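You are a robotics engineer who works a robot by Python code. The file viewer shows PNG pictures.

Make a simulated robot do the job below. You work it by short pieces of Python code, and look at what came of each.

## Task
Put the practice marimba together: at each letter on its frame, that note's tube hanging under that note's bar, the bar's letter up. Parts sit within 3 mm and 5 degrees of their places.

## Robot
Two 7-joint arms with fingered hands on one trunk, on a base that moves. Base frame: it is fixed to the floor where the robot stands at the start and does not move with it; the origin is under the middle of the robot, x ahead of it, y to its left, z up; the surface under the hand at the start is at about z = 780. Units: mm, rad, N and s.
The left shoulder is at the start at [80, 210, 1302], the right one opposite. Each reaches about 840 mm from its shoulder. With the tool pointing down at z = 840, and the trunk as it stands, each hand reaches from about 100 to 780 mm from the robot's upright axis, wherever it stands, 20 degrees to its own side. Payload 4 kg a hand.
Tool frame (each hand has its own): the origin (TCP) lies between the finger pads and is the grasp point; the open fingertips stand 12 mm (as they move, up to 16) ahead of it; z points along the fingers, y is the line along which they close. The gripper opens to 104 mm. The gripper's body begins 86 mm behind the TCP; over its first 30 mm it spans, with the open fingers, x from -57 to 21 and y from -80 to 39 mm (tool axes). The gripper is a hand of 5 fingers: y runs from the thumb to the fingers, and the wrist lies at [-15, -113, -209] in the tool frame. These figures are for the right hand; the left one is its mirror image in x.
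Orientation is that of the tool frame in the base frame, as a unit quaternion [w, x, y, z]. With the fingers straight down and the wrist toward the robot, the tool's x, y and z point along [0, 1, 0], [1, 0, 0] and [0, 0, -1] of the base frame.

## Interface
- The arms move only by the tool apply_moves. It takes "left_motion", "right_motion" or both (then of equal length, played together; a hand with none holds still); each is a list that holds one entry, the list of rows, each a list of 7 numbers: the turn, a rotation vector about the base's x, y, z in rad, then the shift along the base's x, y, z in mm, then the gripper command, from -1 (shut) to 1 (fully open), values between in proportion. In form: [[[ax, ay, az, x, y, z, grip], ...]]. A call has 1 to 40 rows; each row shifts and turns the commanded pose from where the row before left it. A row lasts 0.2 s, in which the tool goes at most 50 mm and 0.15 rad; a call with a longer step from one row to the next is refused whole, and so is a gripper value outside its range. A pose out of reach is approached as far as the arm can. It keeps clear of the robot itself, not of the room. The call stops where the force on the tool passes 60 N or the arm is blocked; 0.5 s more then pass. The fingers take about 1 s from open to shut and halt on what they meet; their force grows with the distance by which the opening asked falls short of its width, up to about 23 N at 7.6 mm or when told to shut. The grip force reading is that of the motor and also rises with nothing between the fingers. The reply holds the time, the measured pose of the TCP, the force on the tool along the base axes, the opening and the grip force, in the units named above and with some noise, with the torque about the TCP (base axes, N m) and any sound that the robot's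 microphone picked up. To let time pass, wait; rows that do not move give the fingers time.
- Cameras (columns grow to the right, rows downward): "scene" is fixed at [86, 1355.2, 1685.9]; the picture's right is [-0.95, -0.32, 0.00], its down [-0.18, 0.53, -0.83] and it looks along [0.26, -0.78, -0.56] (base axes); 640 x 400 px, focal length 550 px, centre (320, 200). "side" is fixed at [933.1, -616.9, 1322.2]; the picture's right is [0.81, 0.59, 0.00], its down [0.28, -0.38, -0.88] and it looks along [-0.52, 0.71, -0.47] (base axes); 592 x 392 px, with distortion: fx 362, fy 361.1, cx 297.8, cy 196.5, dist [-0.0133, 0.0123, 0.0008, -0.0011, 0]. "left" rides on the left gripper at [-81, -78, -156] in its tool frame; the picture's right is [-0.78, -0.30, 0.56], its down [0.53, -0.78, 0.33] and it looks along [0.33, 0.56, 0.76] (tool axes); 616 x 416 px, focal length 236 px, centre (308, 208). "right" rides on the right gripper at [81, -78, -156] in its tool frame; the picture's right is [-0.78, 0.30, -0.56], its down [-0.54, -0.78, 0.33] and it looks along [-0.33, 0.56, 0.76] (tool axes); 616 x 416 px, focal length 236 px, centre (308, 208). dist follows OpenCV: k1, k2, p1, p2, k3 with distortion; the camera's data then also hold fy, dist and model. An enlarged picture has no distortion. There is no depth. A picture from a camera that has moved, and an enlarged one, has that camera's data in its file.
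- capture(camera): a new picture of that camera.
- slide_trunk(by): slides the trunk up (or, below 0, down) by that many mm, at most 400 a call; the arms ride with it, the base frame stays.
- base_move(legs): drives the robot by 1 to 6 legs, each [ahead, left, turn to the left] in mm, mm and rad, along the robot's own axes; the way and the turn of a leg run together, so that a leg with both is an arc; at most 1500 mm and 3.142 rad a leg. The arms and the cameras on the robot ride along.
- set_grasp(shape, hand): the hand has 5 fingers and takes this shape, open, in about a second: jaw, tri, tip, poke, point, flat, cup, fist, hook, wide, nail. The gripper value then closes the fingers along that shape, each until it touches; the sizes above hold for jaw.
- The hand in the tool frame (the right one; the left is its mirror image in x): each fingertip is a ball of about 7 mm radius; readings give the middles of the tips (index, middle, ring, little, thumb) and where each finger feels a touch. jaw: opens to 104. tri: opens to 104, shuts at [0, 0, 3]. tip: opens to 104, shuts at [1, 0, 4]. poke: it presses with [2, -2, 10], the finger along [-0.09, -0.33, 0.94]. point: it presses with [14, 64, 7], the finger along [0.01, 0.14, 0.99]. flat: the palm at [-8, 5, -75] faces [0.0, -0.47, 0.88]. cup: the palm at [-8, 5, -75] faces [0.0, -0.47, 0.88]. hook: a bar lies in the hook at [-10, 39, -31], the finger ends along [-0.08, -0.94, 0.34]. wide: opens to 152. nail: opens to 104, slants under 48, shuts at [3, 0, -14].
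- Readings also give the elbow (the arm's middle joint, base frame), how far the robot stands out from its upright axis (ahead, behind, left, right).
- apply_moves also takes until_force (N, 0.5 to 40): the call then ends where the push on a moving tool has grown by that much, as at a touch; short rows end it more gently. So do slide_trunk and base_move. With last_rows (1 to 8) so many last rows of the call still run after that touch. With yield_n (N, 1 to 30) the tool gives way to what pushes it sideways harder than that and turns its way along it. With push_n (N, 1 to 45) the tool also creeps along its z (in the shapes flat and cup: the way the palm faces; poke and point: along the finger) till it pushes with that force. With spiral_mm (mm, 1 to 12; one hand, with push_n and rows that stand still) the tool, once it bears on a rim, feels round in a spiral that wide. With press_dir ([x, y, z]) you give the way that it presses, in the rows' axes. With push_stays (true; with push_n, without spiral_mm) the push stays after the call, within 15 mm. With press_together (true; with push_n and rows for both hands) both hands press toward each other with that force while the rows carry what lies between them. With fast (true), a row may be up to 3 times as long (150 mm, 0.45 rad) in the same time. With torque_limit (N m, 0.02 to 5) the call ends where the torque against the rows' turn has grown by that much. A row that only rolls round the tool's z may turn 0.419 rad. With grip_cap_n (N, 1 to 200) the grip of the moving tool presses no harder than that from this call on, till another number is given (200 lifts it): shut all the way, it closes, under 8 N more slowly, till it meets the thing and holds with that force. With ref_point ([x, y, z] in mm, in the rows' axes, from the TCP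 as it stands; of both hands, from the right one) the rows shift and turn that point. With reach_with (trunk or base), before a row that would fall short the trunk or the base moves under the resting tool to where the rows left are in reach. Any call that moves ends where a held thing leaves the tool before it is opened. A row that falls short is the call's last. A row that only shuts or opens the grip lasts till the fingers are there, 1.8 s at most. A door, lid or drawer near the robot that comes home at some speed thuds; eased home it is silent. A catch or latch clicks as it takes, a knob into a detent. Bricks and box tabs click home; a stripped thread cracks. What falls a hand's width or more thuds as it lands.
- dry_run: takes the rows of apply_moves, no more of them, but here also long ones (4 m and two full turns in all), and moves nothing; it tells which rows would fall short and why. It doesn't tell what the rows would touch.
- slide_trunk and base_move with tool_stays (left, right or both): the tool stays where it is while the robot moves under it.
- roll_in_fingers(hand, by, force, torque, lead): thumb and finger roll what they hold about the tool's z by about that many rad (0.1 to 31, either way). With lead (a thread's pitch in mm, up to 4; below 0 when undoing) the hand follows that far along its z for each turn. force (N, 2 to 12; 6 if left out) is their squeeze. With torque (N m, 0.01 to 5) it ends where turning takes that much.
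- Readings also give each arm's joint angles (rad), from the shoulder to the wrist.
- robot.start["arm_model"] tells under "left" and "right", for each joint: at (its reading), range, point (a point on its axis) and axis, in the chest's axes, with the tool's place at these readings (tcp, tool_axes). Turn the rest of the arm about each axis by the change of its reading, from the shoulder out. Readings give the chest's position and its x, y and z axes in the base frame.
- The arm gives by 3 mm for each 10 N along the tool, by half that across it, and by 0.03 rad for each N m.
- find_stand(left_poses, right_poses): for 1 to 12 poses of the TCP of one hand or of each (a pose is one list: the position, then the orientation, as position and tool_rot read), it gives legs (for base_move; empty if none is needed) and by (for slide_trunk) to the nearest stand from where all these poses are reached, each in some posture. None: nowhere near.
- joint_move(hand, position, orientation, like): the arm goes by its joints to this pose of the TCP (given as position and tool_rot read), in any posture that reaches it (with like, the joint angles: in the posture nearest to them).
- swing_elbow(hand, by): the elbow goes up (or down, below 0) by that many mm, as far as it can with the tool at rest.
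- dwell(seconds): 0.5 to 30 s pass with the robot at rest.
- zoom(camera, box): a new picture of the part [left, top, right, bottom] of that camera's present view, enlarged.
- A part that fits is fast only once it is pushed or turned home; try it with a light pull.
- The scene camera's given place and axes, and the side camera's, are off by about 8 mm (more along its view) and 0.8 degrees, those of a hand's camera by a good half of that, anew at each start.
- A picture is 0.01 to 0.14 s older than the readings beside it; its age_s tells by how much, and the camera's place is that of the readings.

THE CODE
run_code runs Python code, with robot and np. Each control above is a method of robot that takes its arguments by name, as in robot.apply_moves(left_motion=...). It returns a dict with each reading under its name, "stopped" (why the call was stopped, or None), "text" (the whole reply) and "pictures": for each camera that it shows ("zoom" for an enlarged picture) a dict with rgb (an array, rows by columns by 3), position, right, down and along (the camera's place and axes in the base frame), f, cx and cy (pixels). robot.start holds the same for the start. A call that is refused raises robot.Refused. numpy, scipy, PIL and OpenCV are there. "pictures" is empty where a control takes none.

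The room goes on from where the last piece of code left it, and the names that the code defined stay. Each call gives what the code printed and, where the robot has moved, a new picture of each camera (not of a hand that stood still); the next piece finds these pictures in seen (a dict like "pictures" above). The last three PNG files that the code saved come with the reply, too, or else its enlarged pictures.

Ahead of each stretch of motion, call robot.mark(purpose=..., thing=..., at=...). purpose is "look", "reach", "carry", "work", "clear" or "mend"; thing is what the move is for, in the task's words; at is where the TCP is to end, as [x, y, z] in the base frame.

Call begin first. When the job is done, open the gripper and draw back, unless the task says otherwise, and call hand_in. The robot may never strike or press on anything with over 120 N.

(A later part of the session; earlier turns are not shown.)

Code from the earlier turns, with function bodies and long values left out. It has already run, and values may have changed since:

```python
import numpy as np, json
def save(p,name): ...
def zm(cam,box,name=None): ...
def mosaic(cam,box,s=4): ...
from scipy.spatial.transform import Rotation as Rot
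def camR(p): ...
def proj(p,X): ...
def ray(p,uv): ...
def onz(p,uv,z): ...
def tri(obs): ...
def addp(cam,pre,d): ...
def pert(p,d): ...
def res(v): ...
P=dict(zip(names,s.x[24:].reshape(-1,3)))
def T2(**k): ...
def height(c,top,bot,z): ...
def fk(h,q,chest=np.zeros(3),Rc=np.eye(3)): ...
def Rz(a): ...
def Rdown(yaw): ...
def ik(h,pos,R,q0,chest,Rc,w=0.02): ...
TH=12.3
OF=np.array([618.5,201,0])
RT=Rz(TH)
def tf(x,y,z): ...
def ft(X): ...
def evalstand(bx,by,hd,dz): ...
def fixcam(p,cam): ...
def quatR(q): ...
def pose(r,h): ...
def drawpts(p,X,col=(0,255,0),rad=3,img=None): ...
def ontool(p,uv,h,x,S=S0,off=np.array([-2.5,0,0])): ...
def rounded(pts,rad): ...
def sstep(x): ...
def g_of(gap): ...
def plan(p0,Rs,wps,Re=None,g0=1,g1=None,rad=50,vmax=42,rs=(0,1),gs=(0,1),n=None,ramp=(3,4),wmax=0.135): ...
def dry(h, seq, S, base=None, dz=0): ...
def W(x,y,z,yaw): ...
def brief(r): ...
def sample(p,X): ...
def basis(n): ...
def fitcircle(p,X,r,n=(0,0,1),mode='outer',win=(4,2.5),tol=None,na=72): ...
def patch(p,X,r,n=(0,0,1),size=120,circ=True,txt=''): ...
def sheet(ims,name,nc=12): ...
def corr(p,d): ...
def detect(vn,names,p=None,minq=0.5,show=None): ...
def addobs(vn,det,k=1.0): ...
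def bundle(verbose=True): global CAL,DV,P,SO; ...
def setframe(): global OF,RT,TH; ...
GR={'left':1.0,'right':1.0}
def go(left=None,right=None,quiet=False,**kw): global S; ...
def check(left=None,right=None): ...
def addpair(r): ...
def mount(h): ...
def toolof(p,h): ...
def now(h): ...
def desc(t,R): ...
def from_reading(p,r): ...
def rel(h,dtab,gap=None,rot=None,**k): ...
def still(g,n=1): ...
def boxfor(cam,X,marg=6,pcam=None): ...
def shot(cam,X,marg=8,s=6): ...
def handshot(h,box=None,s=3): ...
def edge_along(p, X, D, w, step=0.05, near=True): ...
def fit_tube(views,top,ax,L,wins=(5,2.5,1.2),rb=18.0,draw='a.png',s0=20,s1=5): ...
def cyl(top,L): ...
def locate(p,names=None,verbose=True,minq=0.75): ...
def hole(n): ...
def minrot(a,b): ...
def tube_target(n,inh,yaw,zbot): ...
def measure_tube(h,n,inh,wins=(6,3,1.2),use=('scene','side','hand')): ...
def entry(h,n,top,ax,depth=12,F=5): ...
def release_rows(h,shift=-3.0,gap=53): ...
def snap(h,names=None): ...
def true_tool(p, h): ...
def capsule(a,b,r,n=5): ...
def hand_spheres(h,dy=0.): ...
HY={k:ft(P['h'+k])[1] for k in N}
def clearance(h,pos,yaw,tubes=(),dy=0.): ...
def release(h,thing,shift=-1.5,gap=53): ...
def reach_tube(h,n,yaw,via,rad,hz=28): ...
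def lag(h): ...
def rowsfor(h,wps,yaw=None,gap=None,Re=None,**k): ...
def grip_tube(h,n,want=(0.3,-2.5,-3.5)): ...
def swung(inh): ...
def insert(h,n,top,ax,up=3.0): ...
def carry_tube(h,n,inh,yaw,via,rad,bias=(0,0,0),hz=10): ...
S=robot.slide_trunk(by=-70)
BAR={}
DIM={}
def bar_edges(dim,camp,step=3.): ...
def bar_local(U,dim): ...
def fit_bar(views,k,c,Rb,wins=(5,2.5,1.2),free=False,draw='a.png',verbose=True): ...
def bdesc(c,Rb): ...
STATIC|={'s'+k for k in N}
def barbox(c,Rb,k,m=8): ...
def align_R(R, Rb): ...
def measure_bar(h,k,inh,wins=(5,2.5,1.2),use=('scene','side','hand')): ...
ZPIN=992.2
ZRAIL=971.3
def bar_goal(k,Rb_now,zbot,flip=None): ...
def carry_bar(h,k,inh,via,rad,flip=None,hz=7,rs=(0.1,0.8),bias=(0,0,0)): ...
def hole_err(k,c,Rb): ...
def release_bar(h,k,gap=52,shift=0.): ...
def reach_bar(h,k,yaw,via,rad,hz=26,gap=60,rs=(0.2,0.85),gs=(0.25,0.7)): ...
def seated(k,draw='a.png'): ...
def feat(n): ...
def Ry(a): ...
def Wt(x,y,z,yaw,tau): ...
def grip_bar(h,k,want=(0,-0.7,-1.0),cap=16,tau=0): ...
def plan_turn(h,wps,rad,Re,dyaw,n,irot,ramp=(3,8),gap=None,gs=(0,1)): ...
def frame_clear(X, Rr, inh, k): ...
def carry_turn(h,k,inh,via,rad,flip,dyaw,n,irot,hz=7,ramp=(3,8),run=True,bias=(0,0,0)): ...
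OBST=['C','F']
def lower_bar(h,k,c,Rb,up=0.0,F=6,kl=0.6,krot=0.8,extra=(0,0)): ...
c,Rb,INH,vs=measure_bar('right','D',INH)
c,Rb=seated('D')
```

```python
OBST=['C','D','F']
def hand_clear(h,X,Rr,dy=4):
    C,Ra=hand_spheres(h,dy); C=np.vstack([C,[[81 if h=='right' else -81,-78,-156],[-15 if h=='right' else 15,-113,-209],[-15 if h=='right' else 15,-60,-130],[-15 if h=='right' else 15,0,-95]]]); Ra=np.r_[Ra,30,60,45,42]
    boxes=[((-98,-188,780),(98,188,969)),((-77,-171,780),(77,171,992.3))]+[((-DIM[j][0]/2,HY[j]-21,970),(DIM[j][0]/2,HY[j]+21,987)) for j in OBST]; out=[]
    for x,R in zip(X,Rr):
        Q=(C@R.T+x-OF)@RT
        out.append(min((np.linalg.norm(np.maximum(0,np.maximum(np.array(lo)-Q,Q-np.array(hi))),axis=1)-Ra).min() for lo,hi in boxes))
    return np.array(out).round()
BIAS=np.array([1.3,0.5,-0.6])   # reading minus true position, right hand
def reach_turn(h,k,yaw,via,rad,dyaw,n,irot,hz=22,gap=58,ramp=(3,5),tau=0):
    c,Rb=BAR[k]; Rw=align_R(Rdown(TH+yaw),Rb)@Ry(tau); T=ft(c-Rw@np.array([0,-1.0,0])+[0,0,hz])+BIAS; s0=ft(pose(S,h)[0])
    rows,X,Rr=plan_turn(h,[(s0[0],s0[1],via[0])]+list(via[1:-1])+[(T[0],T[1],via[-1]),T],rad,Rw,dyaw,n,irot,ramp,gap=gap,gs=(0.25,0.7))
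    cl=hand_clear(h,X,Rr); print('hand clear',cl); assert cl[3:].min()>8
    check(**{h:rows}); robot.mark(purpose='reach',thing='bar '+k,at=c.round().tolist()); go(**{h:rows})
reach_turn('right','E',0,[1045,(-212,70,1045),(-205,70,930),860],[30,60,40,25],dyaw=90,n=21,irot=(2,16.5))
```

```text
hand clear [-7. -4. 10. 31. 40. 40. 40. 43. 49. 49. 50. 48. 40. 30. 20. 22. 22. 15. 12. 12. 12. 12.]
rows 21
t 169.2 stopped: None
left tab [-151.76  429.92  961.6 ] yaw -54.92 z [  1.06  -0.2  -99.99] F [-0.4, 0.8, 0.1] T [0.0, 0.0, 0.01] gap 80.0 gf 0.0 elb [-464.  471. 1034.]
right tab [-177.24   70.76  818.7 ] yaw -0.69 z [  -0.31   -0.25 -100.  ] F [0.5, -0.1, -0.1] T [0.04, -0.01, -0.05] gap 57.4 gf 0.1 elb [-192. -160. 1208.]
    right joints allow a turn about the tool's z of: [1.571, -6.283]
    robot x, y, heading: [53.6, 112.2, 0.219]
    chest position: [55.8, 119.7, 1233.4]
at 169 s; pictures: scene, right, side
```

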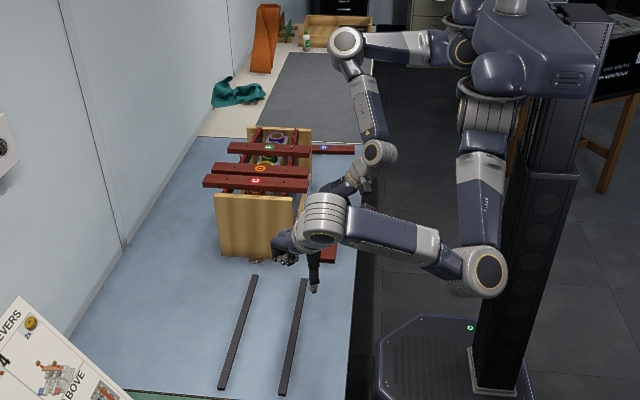

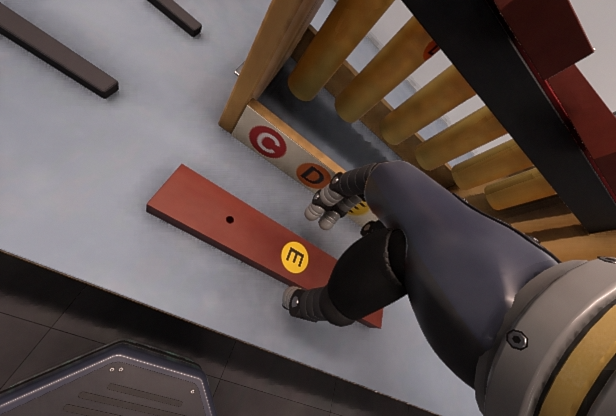

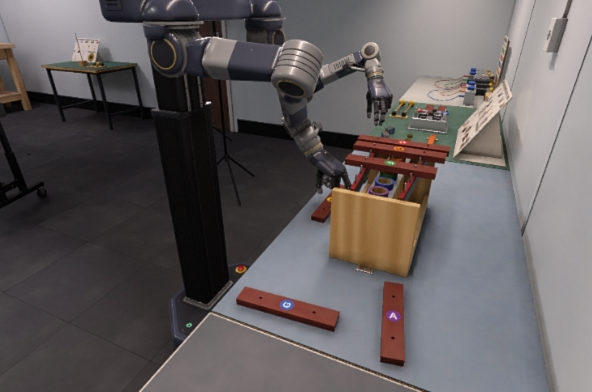

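```python
INH=grip_bar('right','E',want=(0,-1.0,-1.3))
def measure_bar(h,k,inh,wins=(5,2.5,1.2),use=('scene','side','hand')):
    t,R=pose(S,h); t=t-RT@BIAS; c=t+R@inh[0]; Rb=R@inh[1]
    vs=[shot(cam,barbox(c,Rb,k),4) for cam in('scene','side') if cam in use]
    hv=handshot(h,[60,0,460,416]); hv['position']=hv['position']-RT@BIAS; hv=locate(hv,None); vs.append(hv)
    c,Rb,_=fit_bar(vs,k,c,Rb,wins=wins); t,R=true_tool(hv,h)
    print(bdesc(c,Rb),'in tool',R.T@(c-t),np.degrees(Rot.from_matrix(R.T@align_R(R,Rb)).as_rotvec()))
    return c,Rb,(R.T@(c-t),R.T@Rb),vs
t,R=pose(S,'right'); INH=(R.T@(BAR['E'][0]-t+RT@BIAS),INH[1])
c,Rb,INH,vs=measure_bar('right','E',INH); print(S['right_joint angles'])
```

```text
locate right shift [-0.68 -0.3   1.34] rot [-0.08  0.01 -0.02] {'E0': 0.3, 'Em': 0.3}
bar in tool [ 0.45 -0.42 23.28] turn [ 0.23 -0.19  0.15]
d [ -0.07   0.72 -24.22] lag [-0.96  0.62  0.6 ]
rows 6
t 172.4 stopped: None
left tab [-151.69  429.8   961.6 ] yaw -54.92 z [  1.06  -0.2  -99.99] F [0.4, 0.0, -0.5] T [0.0, -0.02, 0.02] gap 80.0 gf 0.1 elb [-468.  468. 1035.]
right tab [-178.56   69.93  794.3 ] yaw -0.69 z [  -0.31   -0.25 -100.  ] F [0.5, -0.1, 0.7] T [-0.04, 0.03, -0.03] gap 32.0 gf 15.9 elb [-196. -166. 1181.]
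    right_touch: [[8.4, 17.6, 3.7], [-8.4, 18.5, 4.2], -, -, [-0.2, -21.1, 3.2]]
    right joints allow a turn about the tool's z of: [1.745, -6.283]
    robot x, y, heading: [53.6, 112.2, 0.219]
    chest position: [57.4, 119.2, 1236.3]
[[8.9, 22.8, 4.8], [-8.1, 22.9, 3.7], [-24.7, -6.8, -60.6], [-36.4, -7.8, -65.8], [0.0, -26.6, 2.9]]
no features
bar E [('scene', 7, 26, 0.2), ('side', 62, 83, 0.16), ('right', 90, 105, 0.15)] holes [('side', -1, 1.43), ('right', 1, 0.09)]
c [-181.59   70.43  795.78] yaw 89.24 pitch 0.09 roll 0.19 in tool [ 0.98 -1.75 -0.88] [0.02 0.24 0.07]
[-0.066, 1.349, -2.267, 1.646, 0.59, -1.244, 2.236]
at 172 s; pictures: scene, right, side
```

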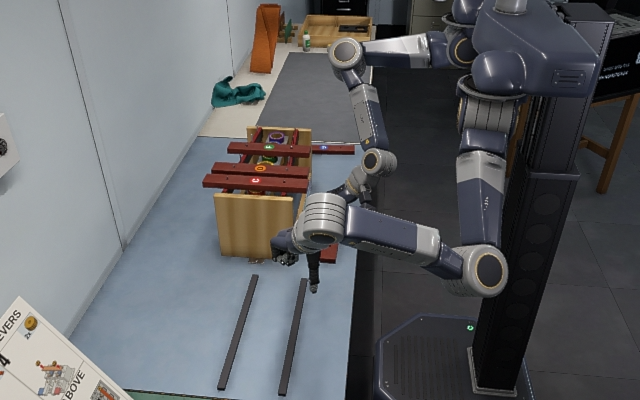

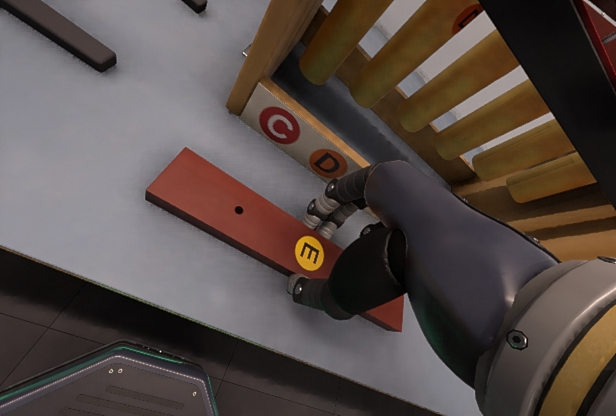

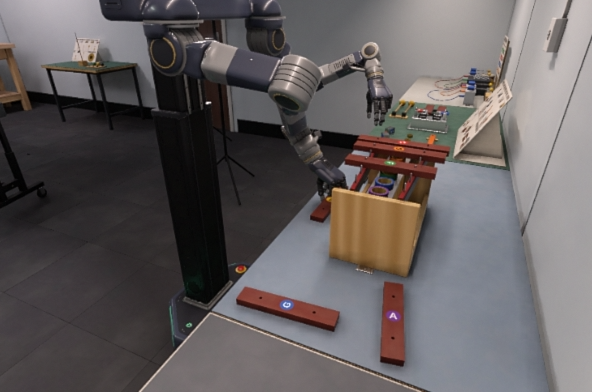

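```python
def inhand(h,k,inh):
    hv=handshot(h,[60,0,460,416]); t,R=true_tool(hv,h)
    c,Rb,_=fit_bar([hv],k,t+R@inh[0],R@inh[1],wins=(3,2,1.2),draw=None)
    print('in tool',R.T@(c-t),np.degrees(Rot.from_matrix(R.T@align_R(R,Rb)).as_rotvec())); return (R.T@(c-t),R.T@Rb)
INH=inhand('right','E',INH)
carry_turn('right','E',INH,[820,(-208,70,900),(-208,62,1046),1042],[15,40,50,25],flip=-1,dyaw=90,n=25,irot=(8,22),bias=BIAS,ramp=(3,7))
c,Rb,INH,vs=measure_bar('right','E',INH); hole_err('E',c,Rb); print('lag',lag('right')); print(S['right_joint angles'])
```

```text
bar E [('right', 92, 96, 0.12)] holes [('right', 1, 0.08)]
in tool [ 0.94 -2.15 -1.45] [0.1  0.37 0.01]
target tab [   2.25   30.58 1012.91] yaw 90.01 z [   0.65    0.18 -100.  ] clear [59. 59. 60. 65. 73. 81. 86. 79. 68. 65. 67. 52. 41. 42. 38. 37. 37. 37. 36. 36. 35. 31. 21. 13.  8.  6.]
rows 25
t 177.6 stopped: None
left tab [-151.69  429.8   961.7 ] yaw -54.92 z [  1.06  -0.2  -99.99] F [0.7, -1.0, -0.6] T [0.0, -0.04, 0.0] gap 80.0 gf 0.1 elb [-470.  470. 1030.]
right tab [   2.11   31.04 1015.  ] yaw 90.29 z [   0.11    0.99 -100.  ] F [0.5, 0.2, -0.7] T [0.0, 0.0, -0.02] gap 31.4 gf 16.3 elb [-212. -281. 1207.]
    right_touch: [[7.6, 18.4, 3.5], [-8.3, 18.3, 4.4], -, -, [-0.4, -21.4, 3.2]]
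    right joints allow a turn about the tool's z of: [3.316, -0.698]
    robot x, y, heading: [53.6, 112.2, 0.219]
    chest position: [57.7, 119.1, 1234.2]
locate right shift [ 0.    0.48 -0.51] rot [ 0.01  0.02 -0.04] {'Cm': 0.1, 'Fm': 0.1}
bar E [('scene', 101, 121, 0.22), ('side', 8, 10, 0.3), ('right', 74, 77, 0.15)] holes [('scene', -1, 0.49), ('scene', 1, 0.47), ('right', 1, 0.4)]
c [   0.12   29.33 1016.15] yaw -179.52 pitch 0.29 roll 2.76 in tool [ 0.71 -1.65 -1.08] [ 3.34  0.33 -0.24]
hole minus pin tip: near [0.05 0.12 8.54] far [0.04 1.18 7.9 ]
lag [0.29 0.28 1.83]
[0.311, 1.48, -1.438, 0.963, 1.963, -1.244, -1.009]
at 178 s; pictures: scene, right, side, a.png
```

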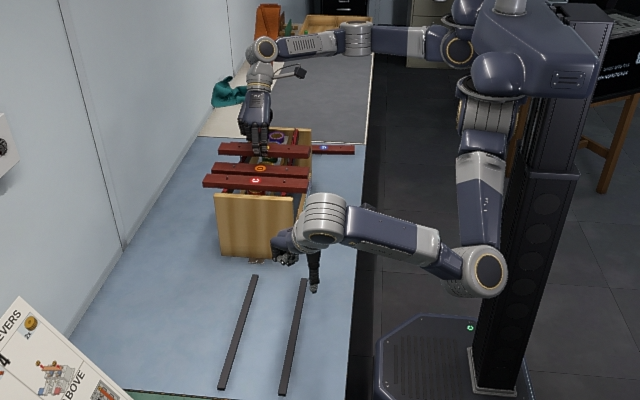

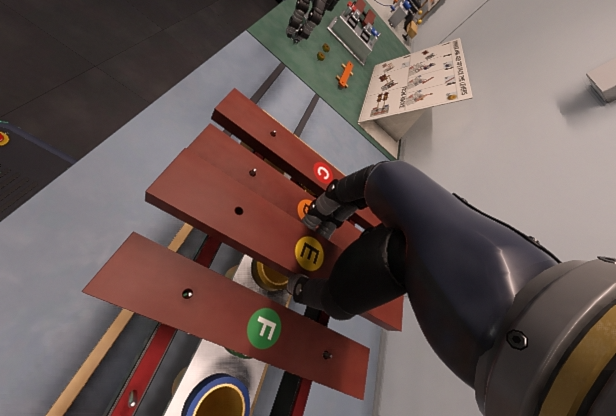

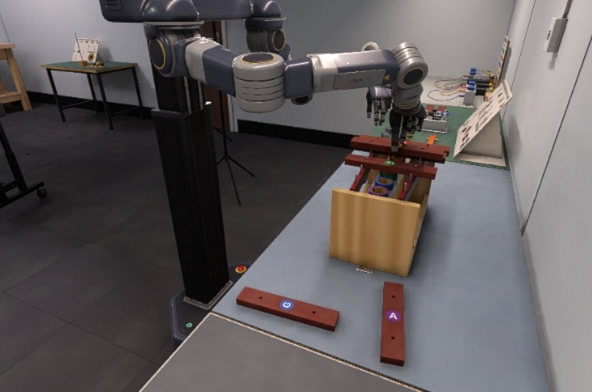

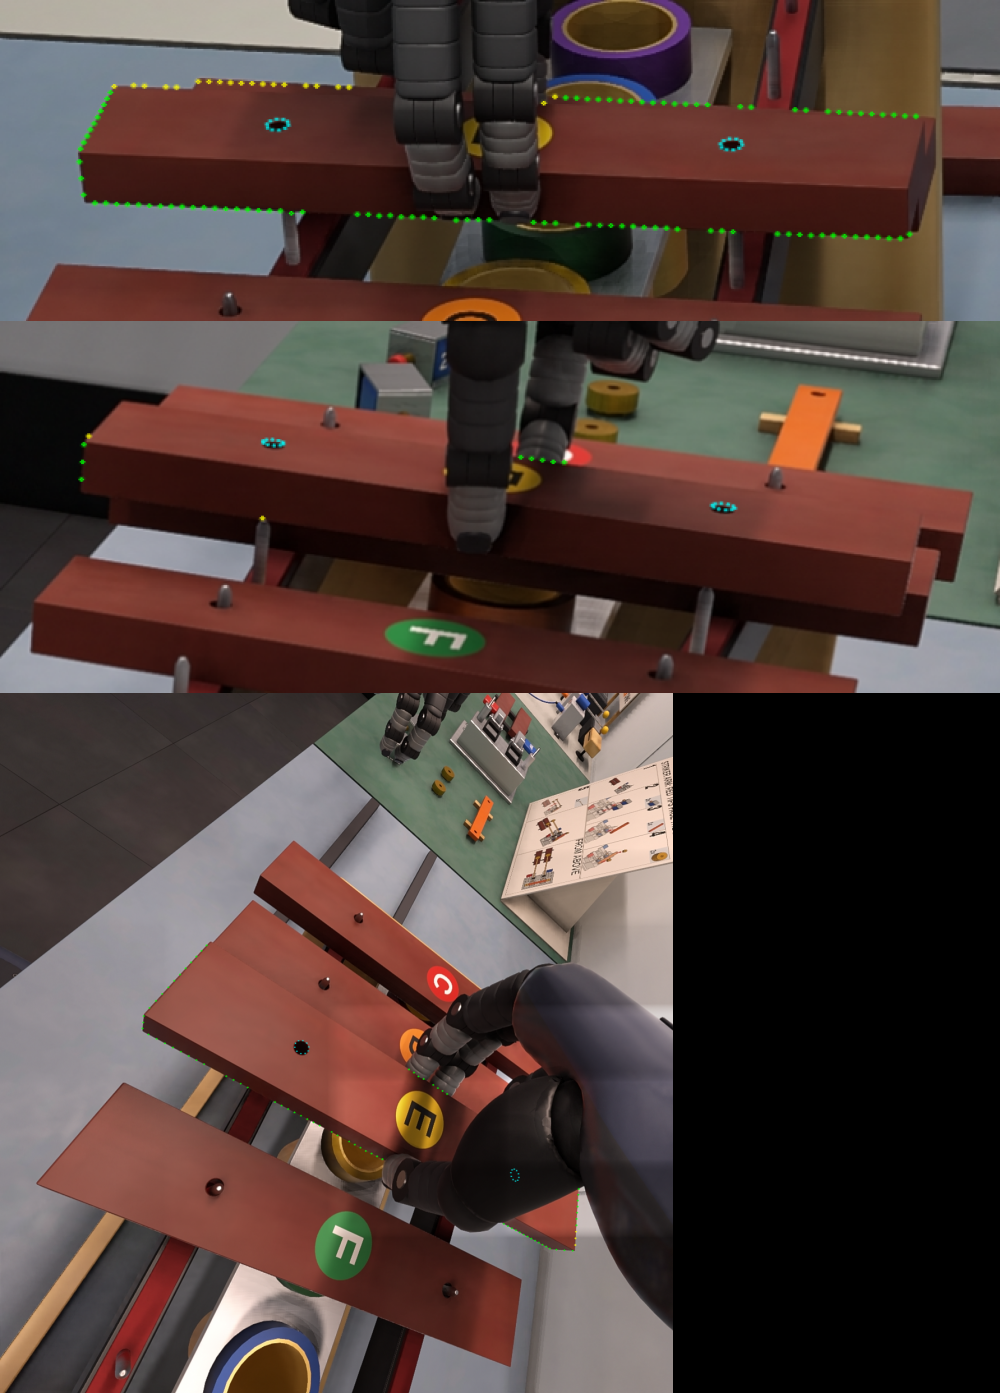

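```python
_be=bar_edges
def bar_edges(dim,camp,step=3.):
    E=_be(dim,camp,step)
    if SKIPFAR and np.linalg.norm(camp)>500: E=[e for e in E if not(e[1]==0 and e[0][2]==1)]
    return E
SKIPFAR=True
def hole_tri(vs,k,c,Rb):
    for sg in(-1,1):
        X=c+Rb[:,0]*sg*DIM[k][3]/2; ob=[]
        for p in vs:
            f=fitcircle(p,X,3.0,Rb[:,2],'inner',(2.8,1.6),tol=0.6)
            if f and f['q']>0.7 and np.linalg.norm(f['X']-X)<2.5: ob.append((p,f['uv'],(p['cam'],(RT.T@(f['X']-X))[:2].round(2).tolist(),round(f['q'],2))))
        print([o[2] for o in ob], ft(tri([o[:2] for o in ob]))-[np.sign(ft(X)[0])*DIM[k][3]/2,HY[k],ZPIN+15.75] if len(ob)>1 else None)
t,R=true_tool(vs[2],'right'); INH=inhand('right','E',(INH[0],R.T@RT@np.diag([-1,-1,1.])))
c,Rb,_=fit_bar(vs,'E',t+R@INH[0],R@INH[1],wins=(2.5,1.5,1.0)); print(bdesc(c,Rb)); hole_err('E',c,Rb); hole_tri(vs,'E',c,Rb)
```

```text
bar E [('right', 77, 78, 0.1)] holes [('right', 1, 0.02)]
in tool [ 0.75 -2.05 -0.97] [ 0.41  0.45 -0.27]
bar E [('scene', 77, 77, 0.14), ('side', 7, 8, 0.21), ('right', 77, 77, 0.17)] holes [('scene', -1, 0.05), ('scene', 1, 0.18), ('side', -1, 0.33), ('side', 1, 0.14), ('right', 1, 0.11)]
c [   0.22   29.12 1015.48] yaw -179.51 pitch 0.29 roll -0.25
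hole minus pin tip: near [0.15 0.72 7.85] far [0.14 1.82 7.21]
[('scene', [0.04, 0.07], np.float64(1.0)), ('side', [-0.24, -0.59], np.float64(1.0))] [0.12 1.65 7.09]
[('scene', [0.19, -0.16], np.float64(1.0)), ('side', [0.15, -0.24], np.float64(1.0)), ('right', [-0.04, 0.12], np.float64(1.0))] [0.3  0.7  7.87]
at 178 s; pictures: a.png
```

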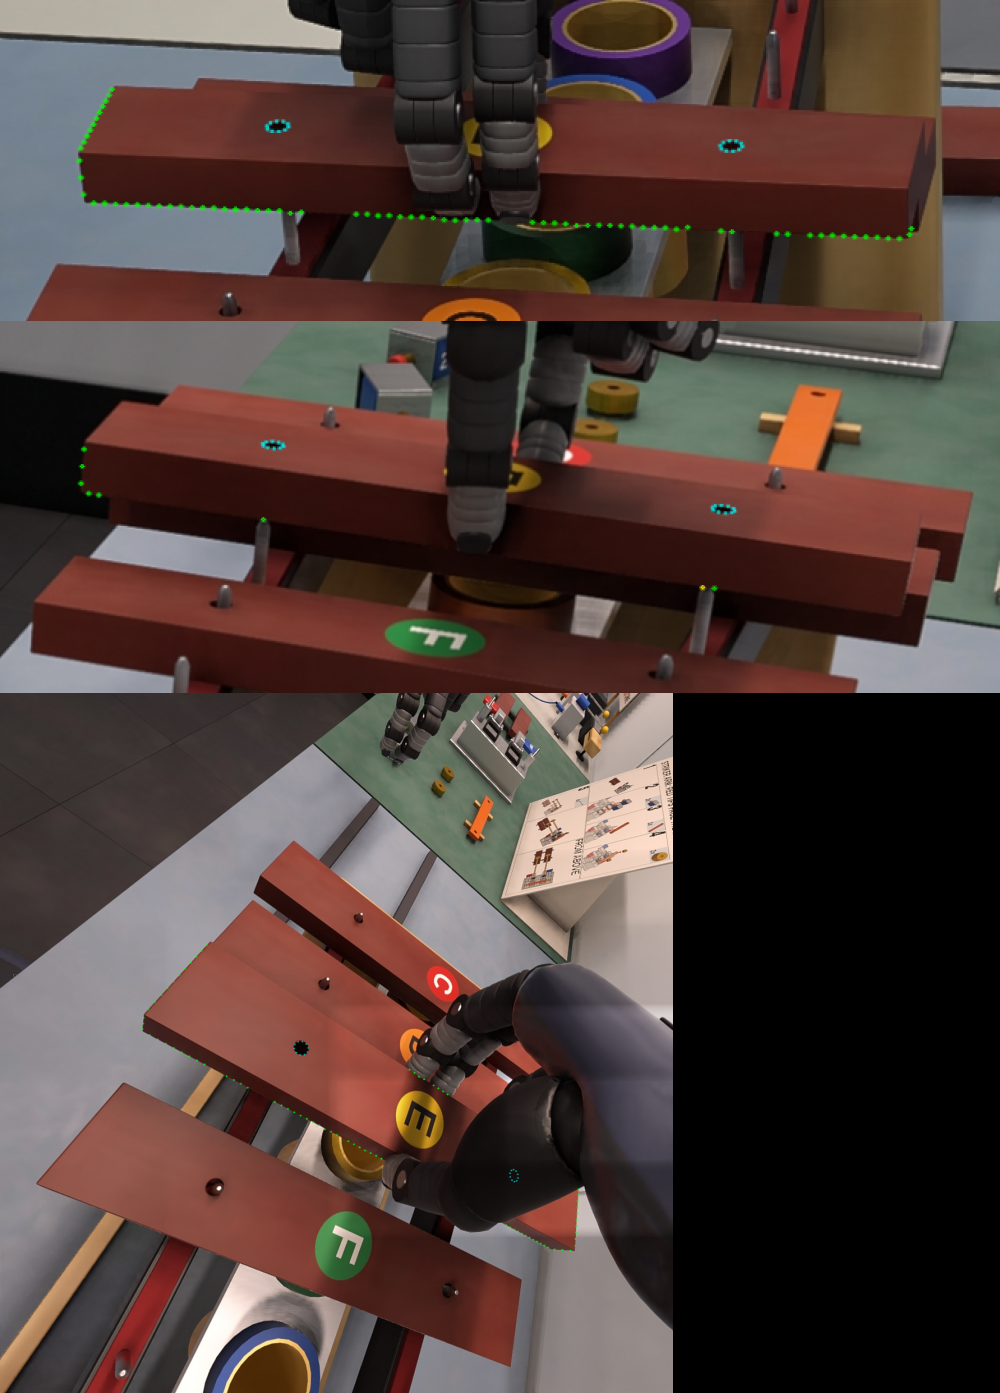

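```python
lower_bar('right','E',c,Rb,up=12.5,extra=(0,0.3))
c,Rb,INH,vs=measure_bar('right','E',INH,wins=(2.5,1.5,1.0)); hole_err('E',c,Rb); hole_tri(vs,'E',c,Rb)
```

```text
hole minus pin tip: near [0.15 0.72 7.85] far [0.14 1.82 7.21]
rows 6
t 179.3 stopped: None
left tab [-151.67  429.9   961.6 ] yaw -54.92 z [  1.06  -0.2  -99.99] F [0.7, 0.5, 0.1] T [0.0, -0.03, 0.02] gap 80.0 gf 0.1 elb [-470.  472. 1034.]
right tab [  1.84  30.28 997.7 ] yaw 89.72 z [   0.82    0.11 -100.  ] F [-0.6, -0.3, -1.6] T [0.02, 0.03, 0.0] gap 31.4 gf 15.9 elb [-216. -284. 1200.]
    right_touch: [[8.1, 17.6, 4.3], [-7.8, 18.6, 3.6], -, -, [0.1, -20.8, 3.4]]
    right joints allow a turn about the tool's z of: [3.316, -0.698]
    robot x, y, heading: [53.6, 112.2, 0.219]
    chest position: [56.1, 120.1, 1232.1]
cmd [  0.03  -0.8  -16.28] got [ -0.27  -0.76 -17.3 ] rot [-0.2  -0.23 -0.39]
locate right shift [ 0.7  -0.12  0.43] rot [ 0.   -0.06 -0.01] {'Cm': 0.0, 'Fm': 0.1}
bar E [('scene', 77, 79, 0.1), ('side', 53, 53, 0.09), ('right', 78, 79, 0.16)] holes [('scene', -1, 0.07), ('scene', 1, 0.12), ('side', 1, 0.13), ('right', 1, 0.12)]
c [  0.73  27.75 999.24] yaw 179.95 pitch -0.20 roll 0.00 in tool [ 0.67 -1.91 -0.43] [ 0.07  0.33 -0.24]
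hole minus pin tip: near [ 0.79 -0.11 -8.93] far [ 0.79 -0.23 -8.48]
[('scene', [-0.05, -0.07], np.float64(1.0)), ('side', [-0.19, 0.18], np.float64(1.0))] [ 0.6  -0.19 -8.42]
[('scene', [0.11, -0.15], np.float64(1.0)), ('side', [0.1, 0.06], np.float64(0.9)), ('right', [0.04, 0.15], np.float64(1.0))] [ 0.8  -0.04 -8.87]
at 179 s; pictures: scene, right, side, a.png
```

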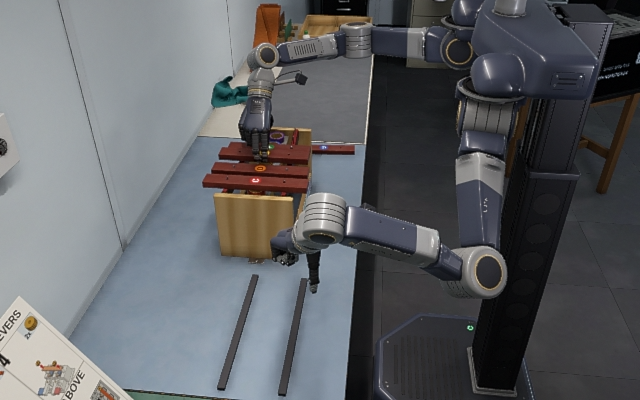

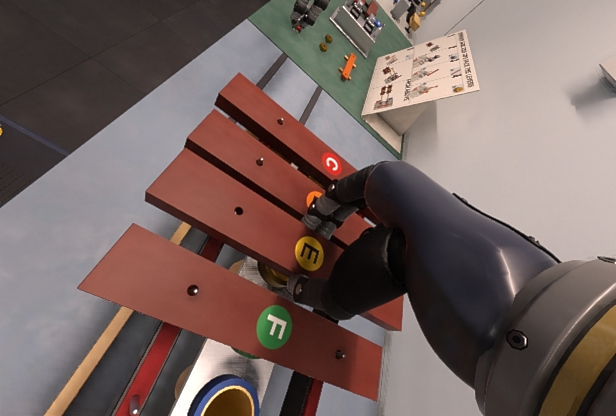

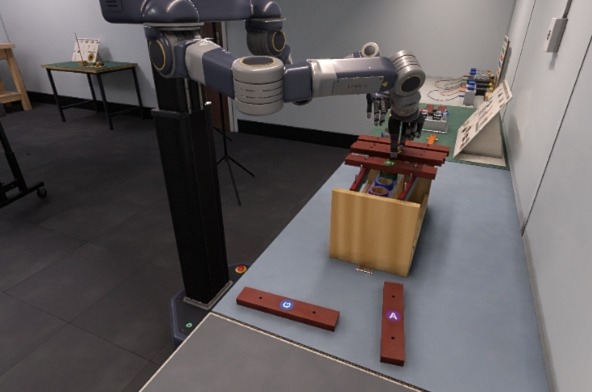

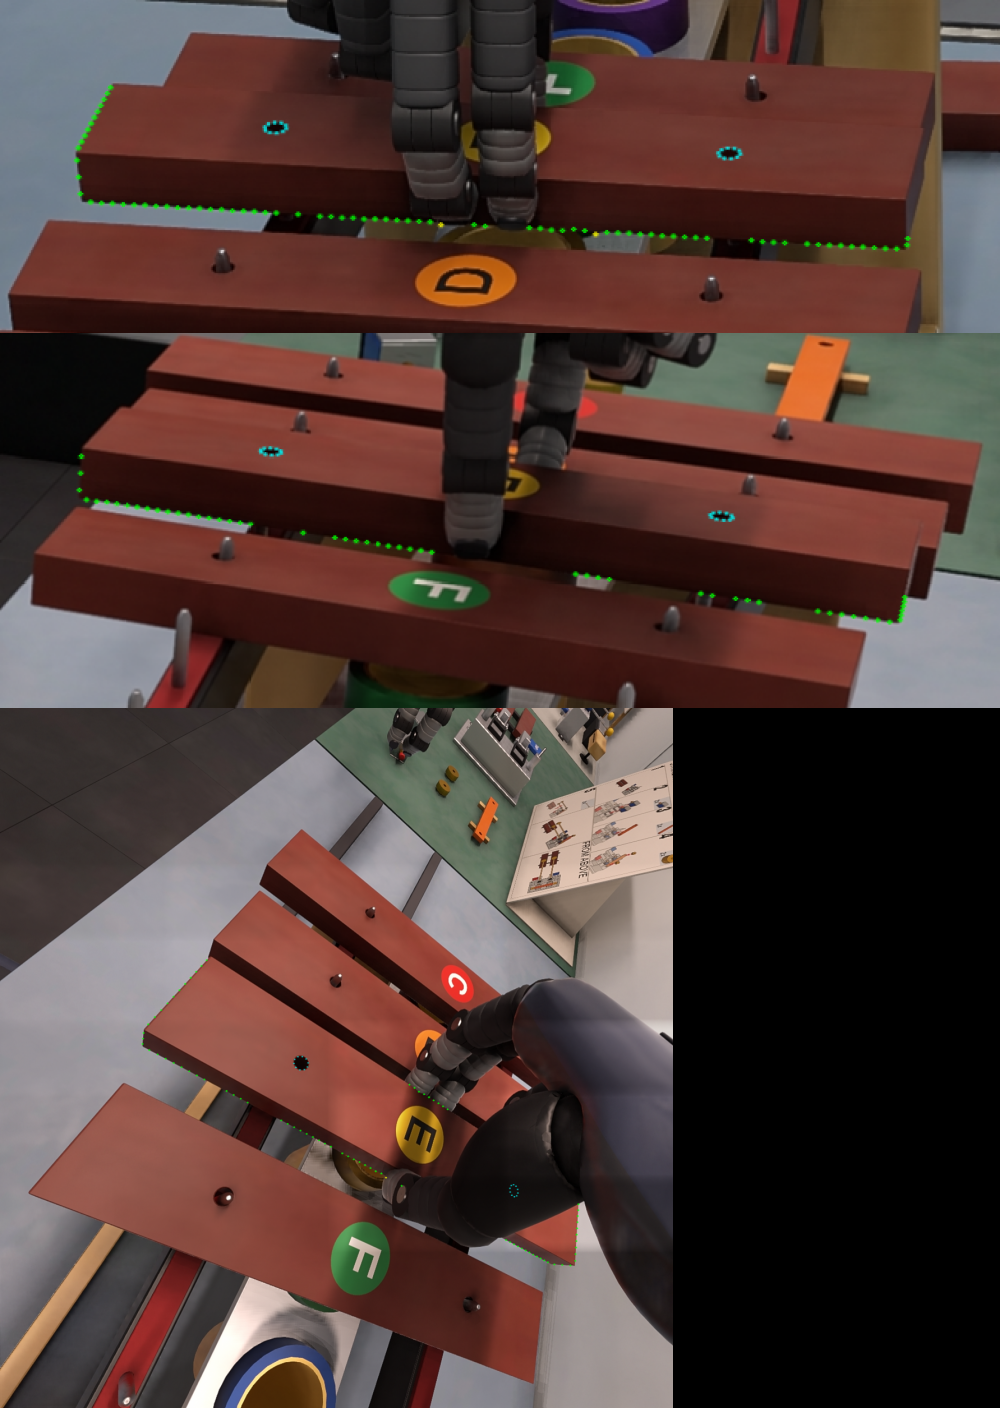

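```python
release_bar('right','E',gap=48,shift=-1.0)
STATIC.discard('sE'); SKIPFAR=False
c,Rb=seated('E')
assert abs(c[2]-986.7)<1.5
OBST=['C','D','E','F']
reach_turn('right','G',94,[1048,(-85,-290,1045),930],[35,80,50],dyaw=4,n=20,irot=(3,16))
```

```text
rows 3
t 181.0 stopped: None
left tab [-151.76  429.92  961.6 ] yaw -54.92 z [  1.06  -0.2  -99.99] F [0.3, 0.0, -0.1] T [-0.02, -0.01, 0.01] gap 80.0 gf 0.1 elb [-470.  472. 1034.]
right tab [  4.42  28.99 997.7 ] yaw 89.72 z [   0.82    0.11 -100.  ] F [-0.6, 0.0, 0.3] T [0.0, 0.01, 0.03] gap 46.8 gf 0.0 elb [-216. -284. 1200.]
    right joints allow a turn about the tool's z of: [3.316, -0.698]
    robot x, y, heading: [53.6, 112.2, 0.219]
    chest position: [55.9, 120.1, 1232.1]
bar E [('scene', 25, 27, 0.14), ('side', 24, 24, 0.11)] holes []
c [  0.33  27.85 986.65] yaw 0.42 pitch 0.07 roll 0.33 off [ 0.33 -0.07 -0.4 ]
hand clear [ -7.  -1.  18.  42.  43.  43.  43.  43.  42.  42.  54.  72.  86. 100. 113. 126. 131. 131. 131. 131. 131.]
rows 20
t 185.6 stopped: None
left tab [-150.45  428.    962.  ] yaw -54.92 z [  1.06  -0.2  -99.99] F [1.0, 0.8, 0.2] T [0.03, 0.0, -0.02] gap 80.0 gf 0.1 elb [-469.  470. 1030.]
right tab [-111.79 -387.65  818.3 ] yaw 94.09 z [  -0.18    0.21 -100.  ] F [-0.3, 0.5, 0.4] T [0.04, 0.04, -0.01] gap 57.1 gf 0.0 elb [-364. -415. 1115.]
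    right joints allow a turn about the tool's z of: [4.887, -1.047]
    robot x, y, heading: [53.6, 112.2, 0.219]
    chest position: [56.4, 117.0, 1235.2]
at 186 s; pictures: scene, right, side, a.png
```

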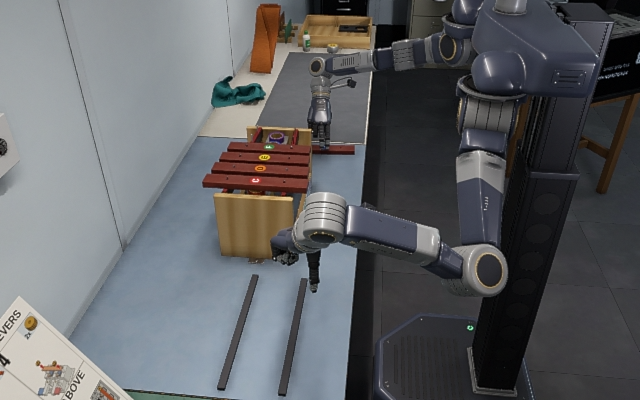

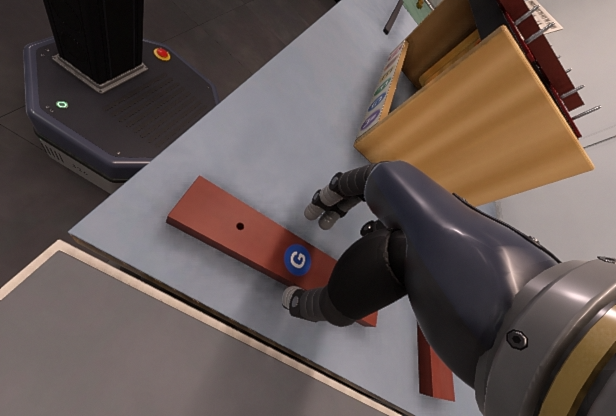

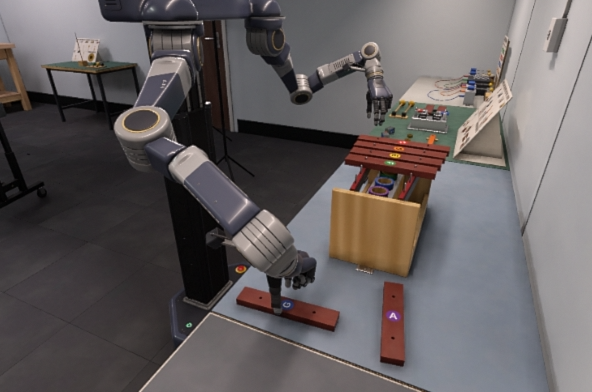

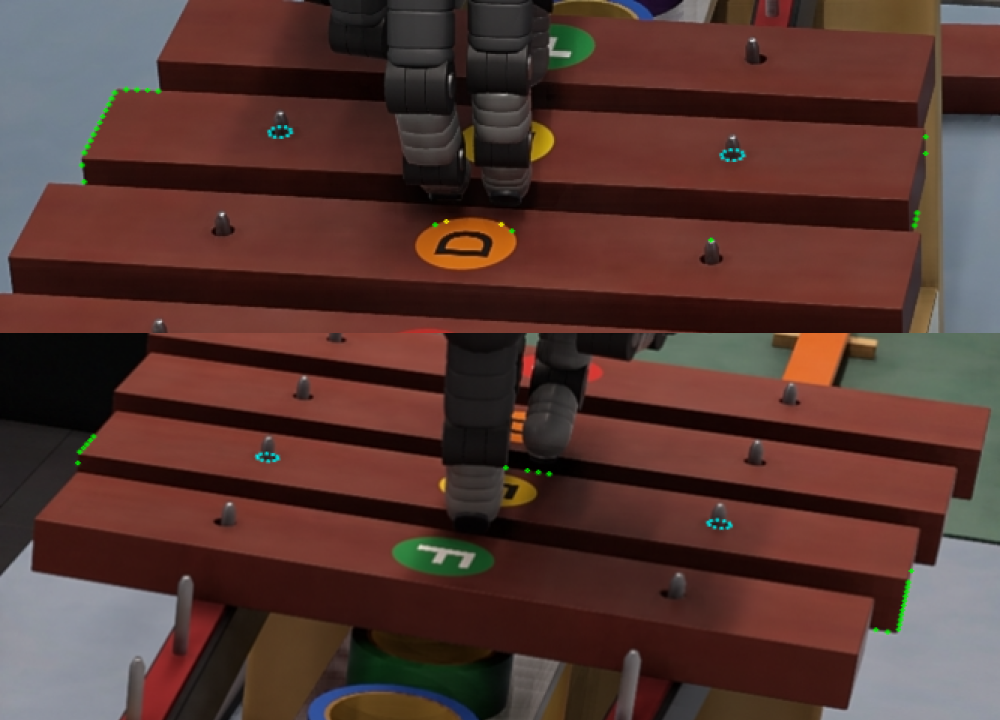

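```python
def discs(ks):
    FRb=np.array([tf(x,y,z) for x in(-135,135) for y in(-170,170) for z in(965,995)])
    sc=shot('scene',FRb,3); sd=shot('side',FRb,3)
    for k in ks:
        X=tf(0,HY[k],987.2); fs=[fitcircle(p,X,13.6,mode='max',win=(4,2)) for p in(sc,sd)]
        if all(f and f['q']>0.75 for f in fs): P[k+'m']=tri([(p,f['uv']) for p,f in zip((sc,sd),fs)]); STATIC.add(k+'m'); print(k,ft(P[k+'m'])-[0,HY[k],0],[round(f['q'],2) for f in fs])
        else: print(k,'not seen in both',[f and round(f['q'],2) for f in fs])
    return sc,sd
sc,sd=discs('CDEF')
chest=np.array(S['chest position']);Rc=np.array(S['chest axes']).T
seq=[Wt(-110,-387,795,94,0),Wt(-110,-387,950,40,0),Wt(-90,-320,1040,-10,0),Wt(0,-84,1040,-90,0),Wt(0,-84,995,-90,0)]
print(dry('right',seq,S).split('\n')[0]); q=np.array(S['right_joint angles'])
for X,Rr in seq: q,e=ik('right',X,Rr,q,chest,Rc); print('   ',q,round(e,1))
INH=grip_bar('right','G',want=(0,-1.0,-1.3))
t,R=pose(S,'right'); INH=inhand('right','G',(R.T@(BAR['G'][0]-t+RT@BIAS),INH[1]))
```

```text
C [  0.18   0.93 987.12] [np.float64(1.0), np.float64(0.86)]
D [  0.27  -0.8  987.08] [np.float64(1.0), np.float64(0.92)]
E [  0.4   -0.13 987.05] [np.float64(1.0), np.float64(0.96)]
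F [ -0.99   0.07 987.02] [np.float64(1.0), np.float64(0.94)]
every row is in reach
    [ 0.96  1.1  -1.43  0.52  1.77 -1.57 -2.15] 0.0
    [ 1.44  1.07 -1.22  1.4   1.5  -1.37 -0.89] 0.0
    [ 1.31  1.17 -1.19  1.88  0.92 -1.48  0.53] 0.0
    [-0.63  1.19  0.54  0.93 -1.27 -2.01  1.42] 0.0
    [-0.79  1.25  1.03  0.93 -1.64 -1.75  1.46] 0.0
locate right shift [-0.66  1.4   0.99] rot [ 0.12 -0.01  0.1 ] {'Gm': 0.3, 'Gn': 0.2}
bar in tool [-2.61 -1.42 22.65] turn [-0.25 -0.09 -0.12]
d [  0.99  -1.38 -23.88] lag [-2.67 -2.08  0.13]
rows 6
t 189.5 stopped: None
left tab [-150.25  427.95  962.  ] yaw -54.92 z [  1.06  -0.2  -99.99] F [0.4, 0.5, 0.2] T [0.01, 0.01, 0.0] gap 80.0 gf 0.0 elb [-469.  470. 1030.]
right tab [-108.77 -386.47  795.9 ] yaw 94.09 z [  -0.18    0.21 -100.  ] F [-0.4, 0.1, 0.0] T [0.05, -0.02, -0.02] gap 32.2 gf 16.0 elb [-352. -404. 1105.]
    right_touch: [[8.8, 18.0, 3.9], [-8.8, 18.6, 4.2], -, -, [0.0, -22.3, 3.6]]
    right joints allow a turn about the tool's z of: [5.061, -0.873]
    robot x, y, heading: [53.6, 112.2, 0.219]
    chest position: [56.6, 116.9, 1235.2]
[[9.6, 23.0, 3.8], [-8.5, 23.4, 3.6], [-25.6, -5.4, -65.8], [-37.0, -6.7, -69.8], [-0.6, -26.8, 3.5]]
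bar G [('right', 111, 111, 0.04)] holes [('right', -1, 0.01)]
in tool [ 0.56 -2.49 -1.47] [ 0.4  -0.07  0.36]
at 189 s; pictures: scene, right, side, 1075_zoom.png, 1076_zoom.png, 1077_zoom.png
```

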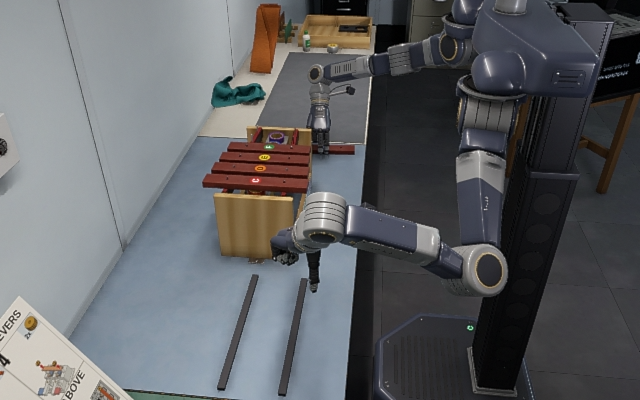

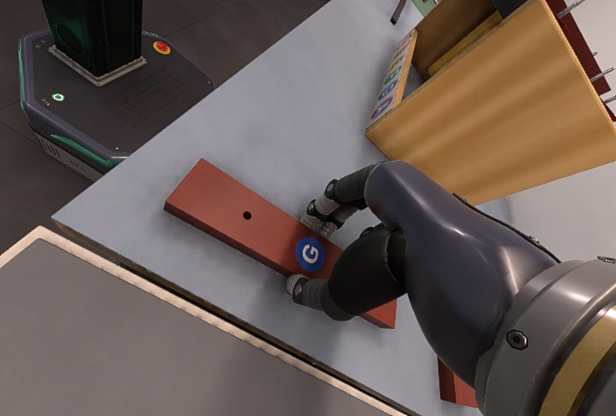

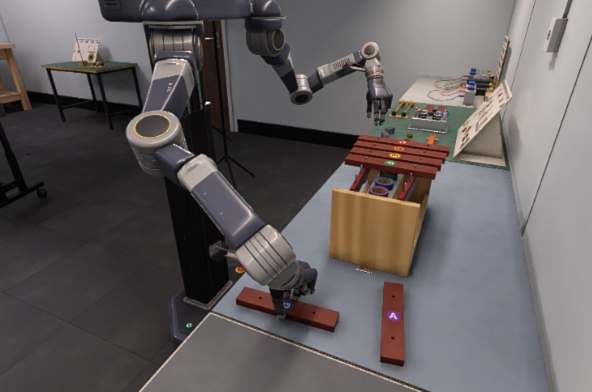

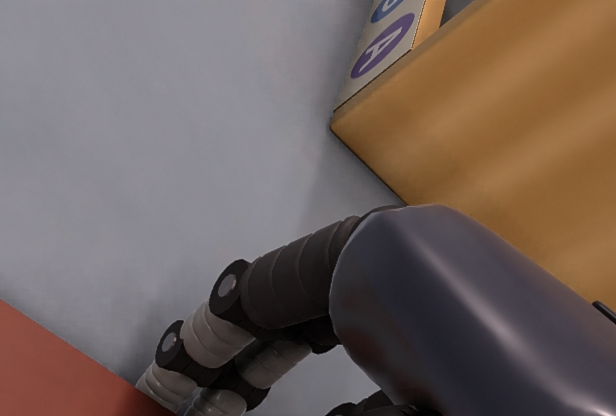

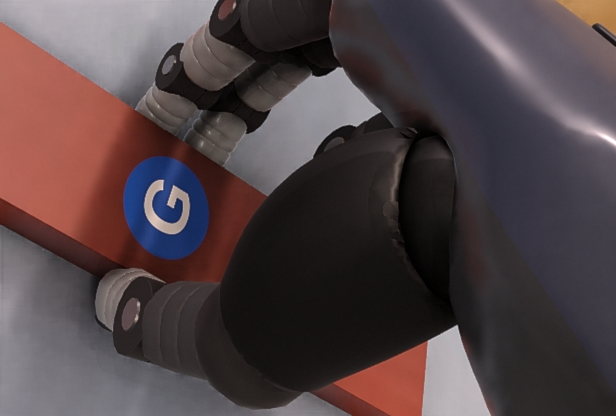

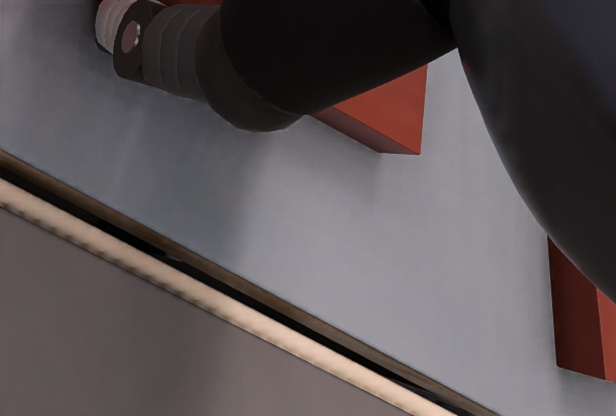

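```python
SKIPFAR=True
carry_turn('right','G',INH,[880,(-75,-315,1040),1037],[50,60,22],flip=-1,dyaw=-184,n=31,irot=(1.5,28.5),bias=(1.2,1.2,-0.5),ramp=(3,8))
c,Rb,INH,vs=measure_bar('right','G',INH,wins=(4,2,1.0)); hole_err('G',c,Rb); hole_tri(vs,'G',c,Rb); print('lag',lag('right')); print(S['right_joint angles'])
```

```text
target tab [   0.66  -85.09 1013.  ] yaw -89.64 z [   0.13   -0.7  -100.  ] clear [175. 175. 175. 181. 180. 174. 163. 147. 127. 105.  84.  64.  48.  41.  39.  33.  31.  32.  32.  32.  32.  31.  31.  31.  31.  30.  30.  25.  17.  11.   7.
   6.]
rows 31
t 196.4 stopped: None
left tab [-150.99  429.24  961.7 ] yaw -54.92 z [  1.06  -0.2  -99.99] F [-0.1, -0.1, -0.1] T [-0.01, 0.02, 0.0] gap 80.0 gf 0.0 elb [-466.  468. 1034.]
right tab [   0.32  -84.6  1013.3 ] yaw -89.94 z [ -0.68  -0.73 -99.99] F [0.0, 0.2, -1.5] T [0.01, 0.02, -0.01] gap 31.8 gf 16.1 elb [-193. -202. 1285.]
    right_touch: [[7.7, 17.9, 5.0], [-8.6, 18.6, 3.5], -, -, [-0.4, -21.9, 3.6]]
    right joints allow a turn about the tool's z of: [0.698, -1.571]
    robot x, y, heading: [53.6, 112.2, 0.219]
    chest position: [56.1, 119.7, 1235.4]
locate right shift [-0.49  0.31  0.48] rot [0.02 0.   0.08] {'Fm': 0.1, 'A1': 0.1}
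bar G [('scene', 80, 80, 0.09), ('side', 18, 20, 0.11), ('right', 83, 94, 0.2)] holes [('scene', -1, 0.15), ('scene', 1, 0.13), ('side', -1, 0.09), ('side', 1, 0.08), ('right', -1, 0.44)]
c [  -1.8   -82.54 1014.75] yaw 179.50 pitch 0.68 roll 0.56 in tool [-0.43 -2.3  -0.41] [-0.16 -0.29  0.63]
hole minus pin tip: near [-1.98  1.59  7.49] far [-1.99  0.59  6.12]
[('scene', [0.14, 0.09], np.float64(1.0)), ('side', [-0.1, -0.07], np.float64(1.0)), ('right', [0.41, -0.16], np.float64(1.0))] [-1.64  0.59  6.07]
[('scene', [-0.14, 0.08], np.float64(1.0)), ('side', [-0.09, 0.01], np.float64(1.0))] [-1.91  1.79  7.47]
lag [-0.97 -0.26  0.15]
[0.047, 1.721, -1.925, 0.958, 1.47, -1.868, 2.396]
at 196 s; pictures: scene, right, side, a.png
```

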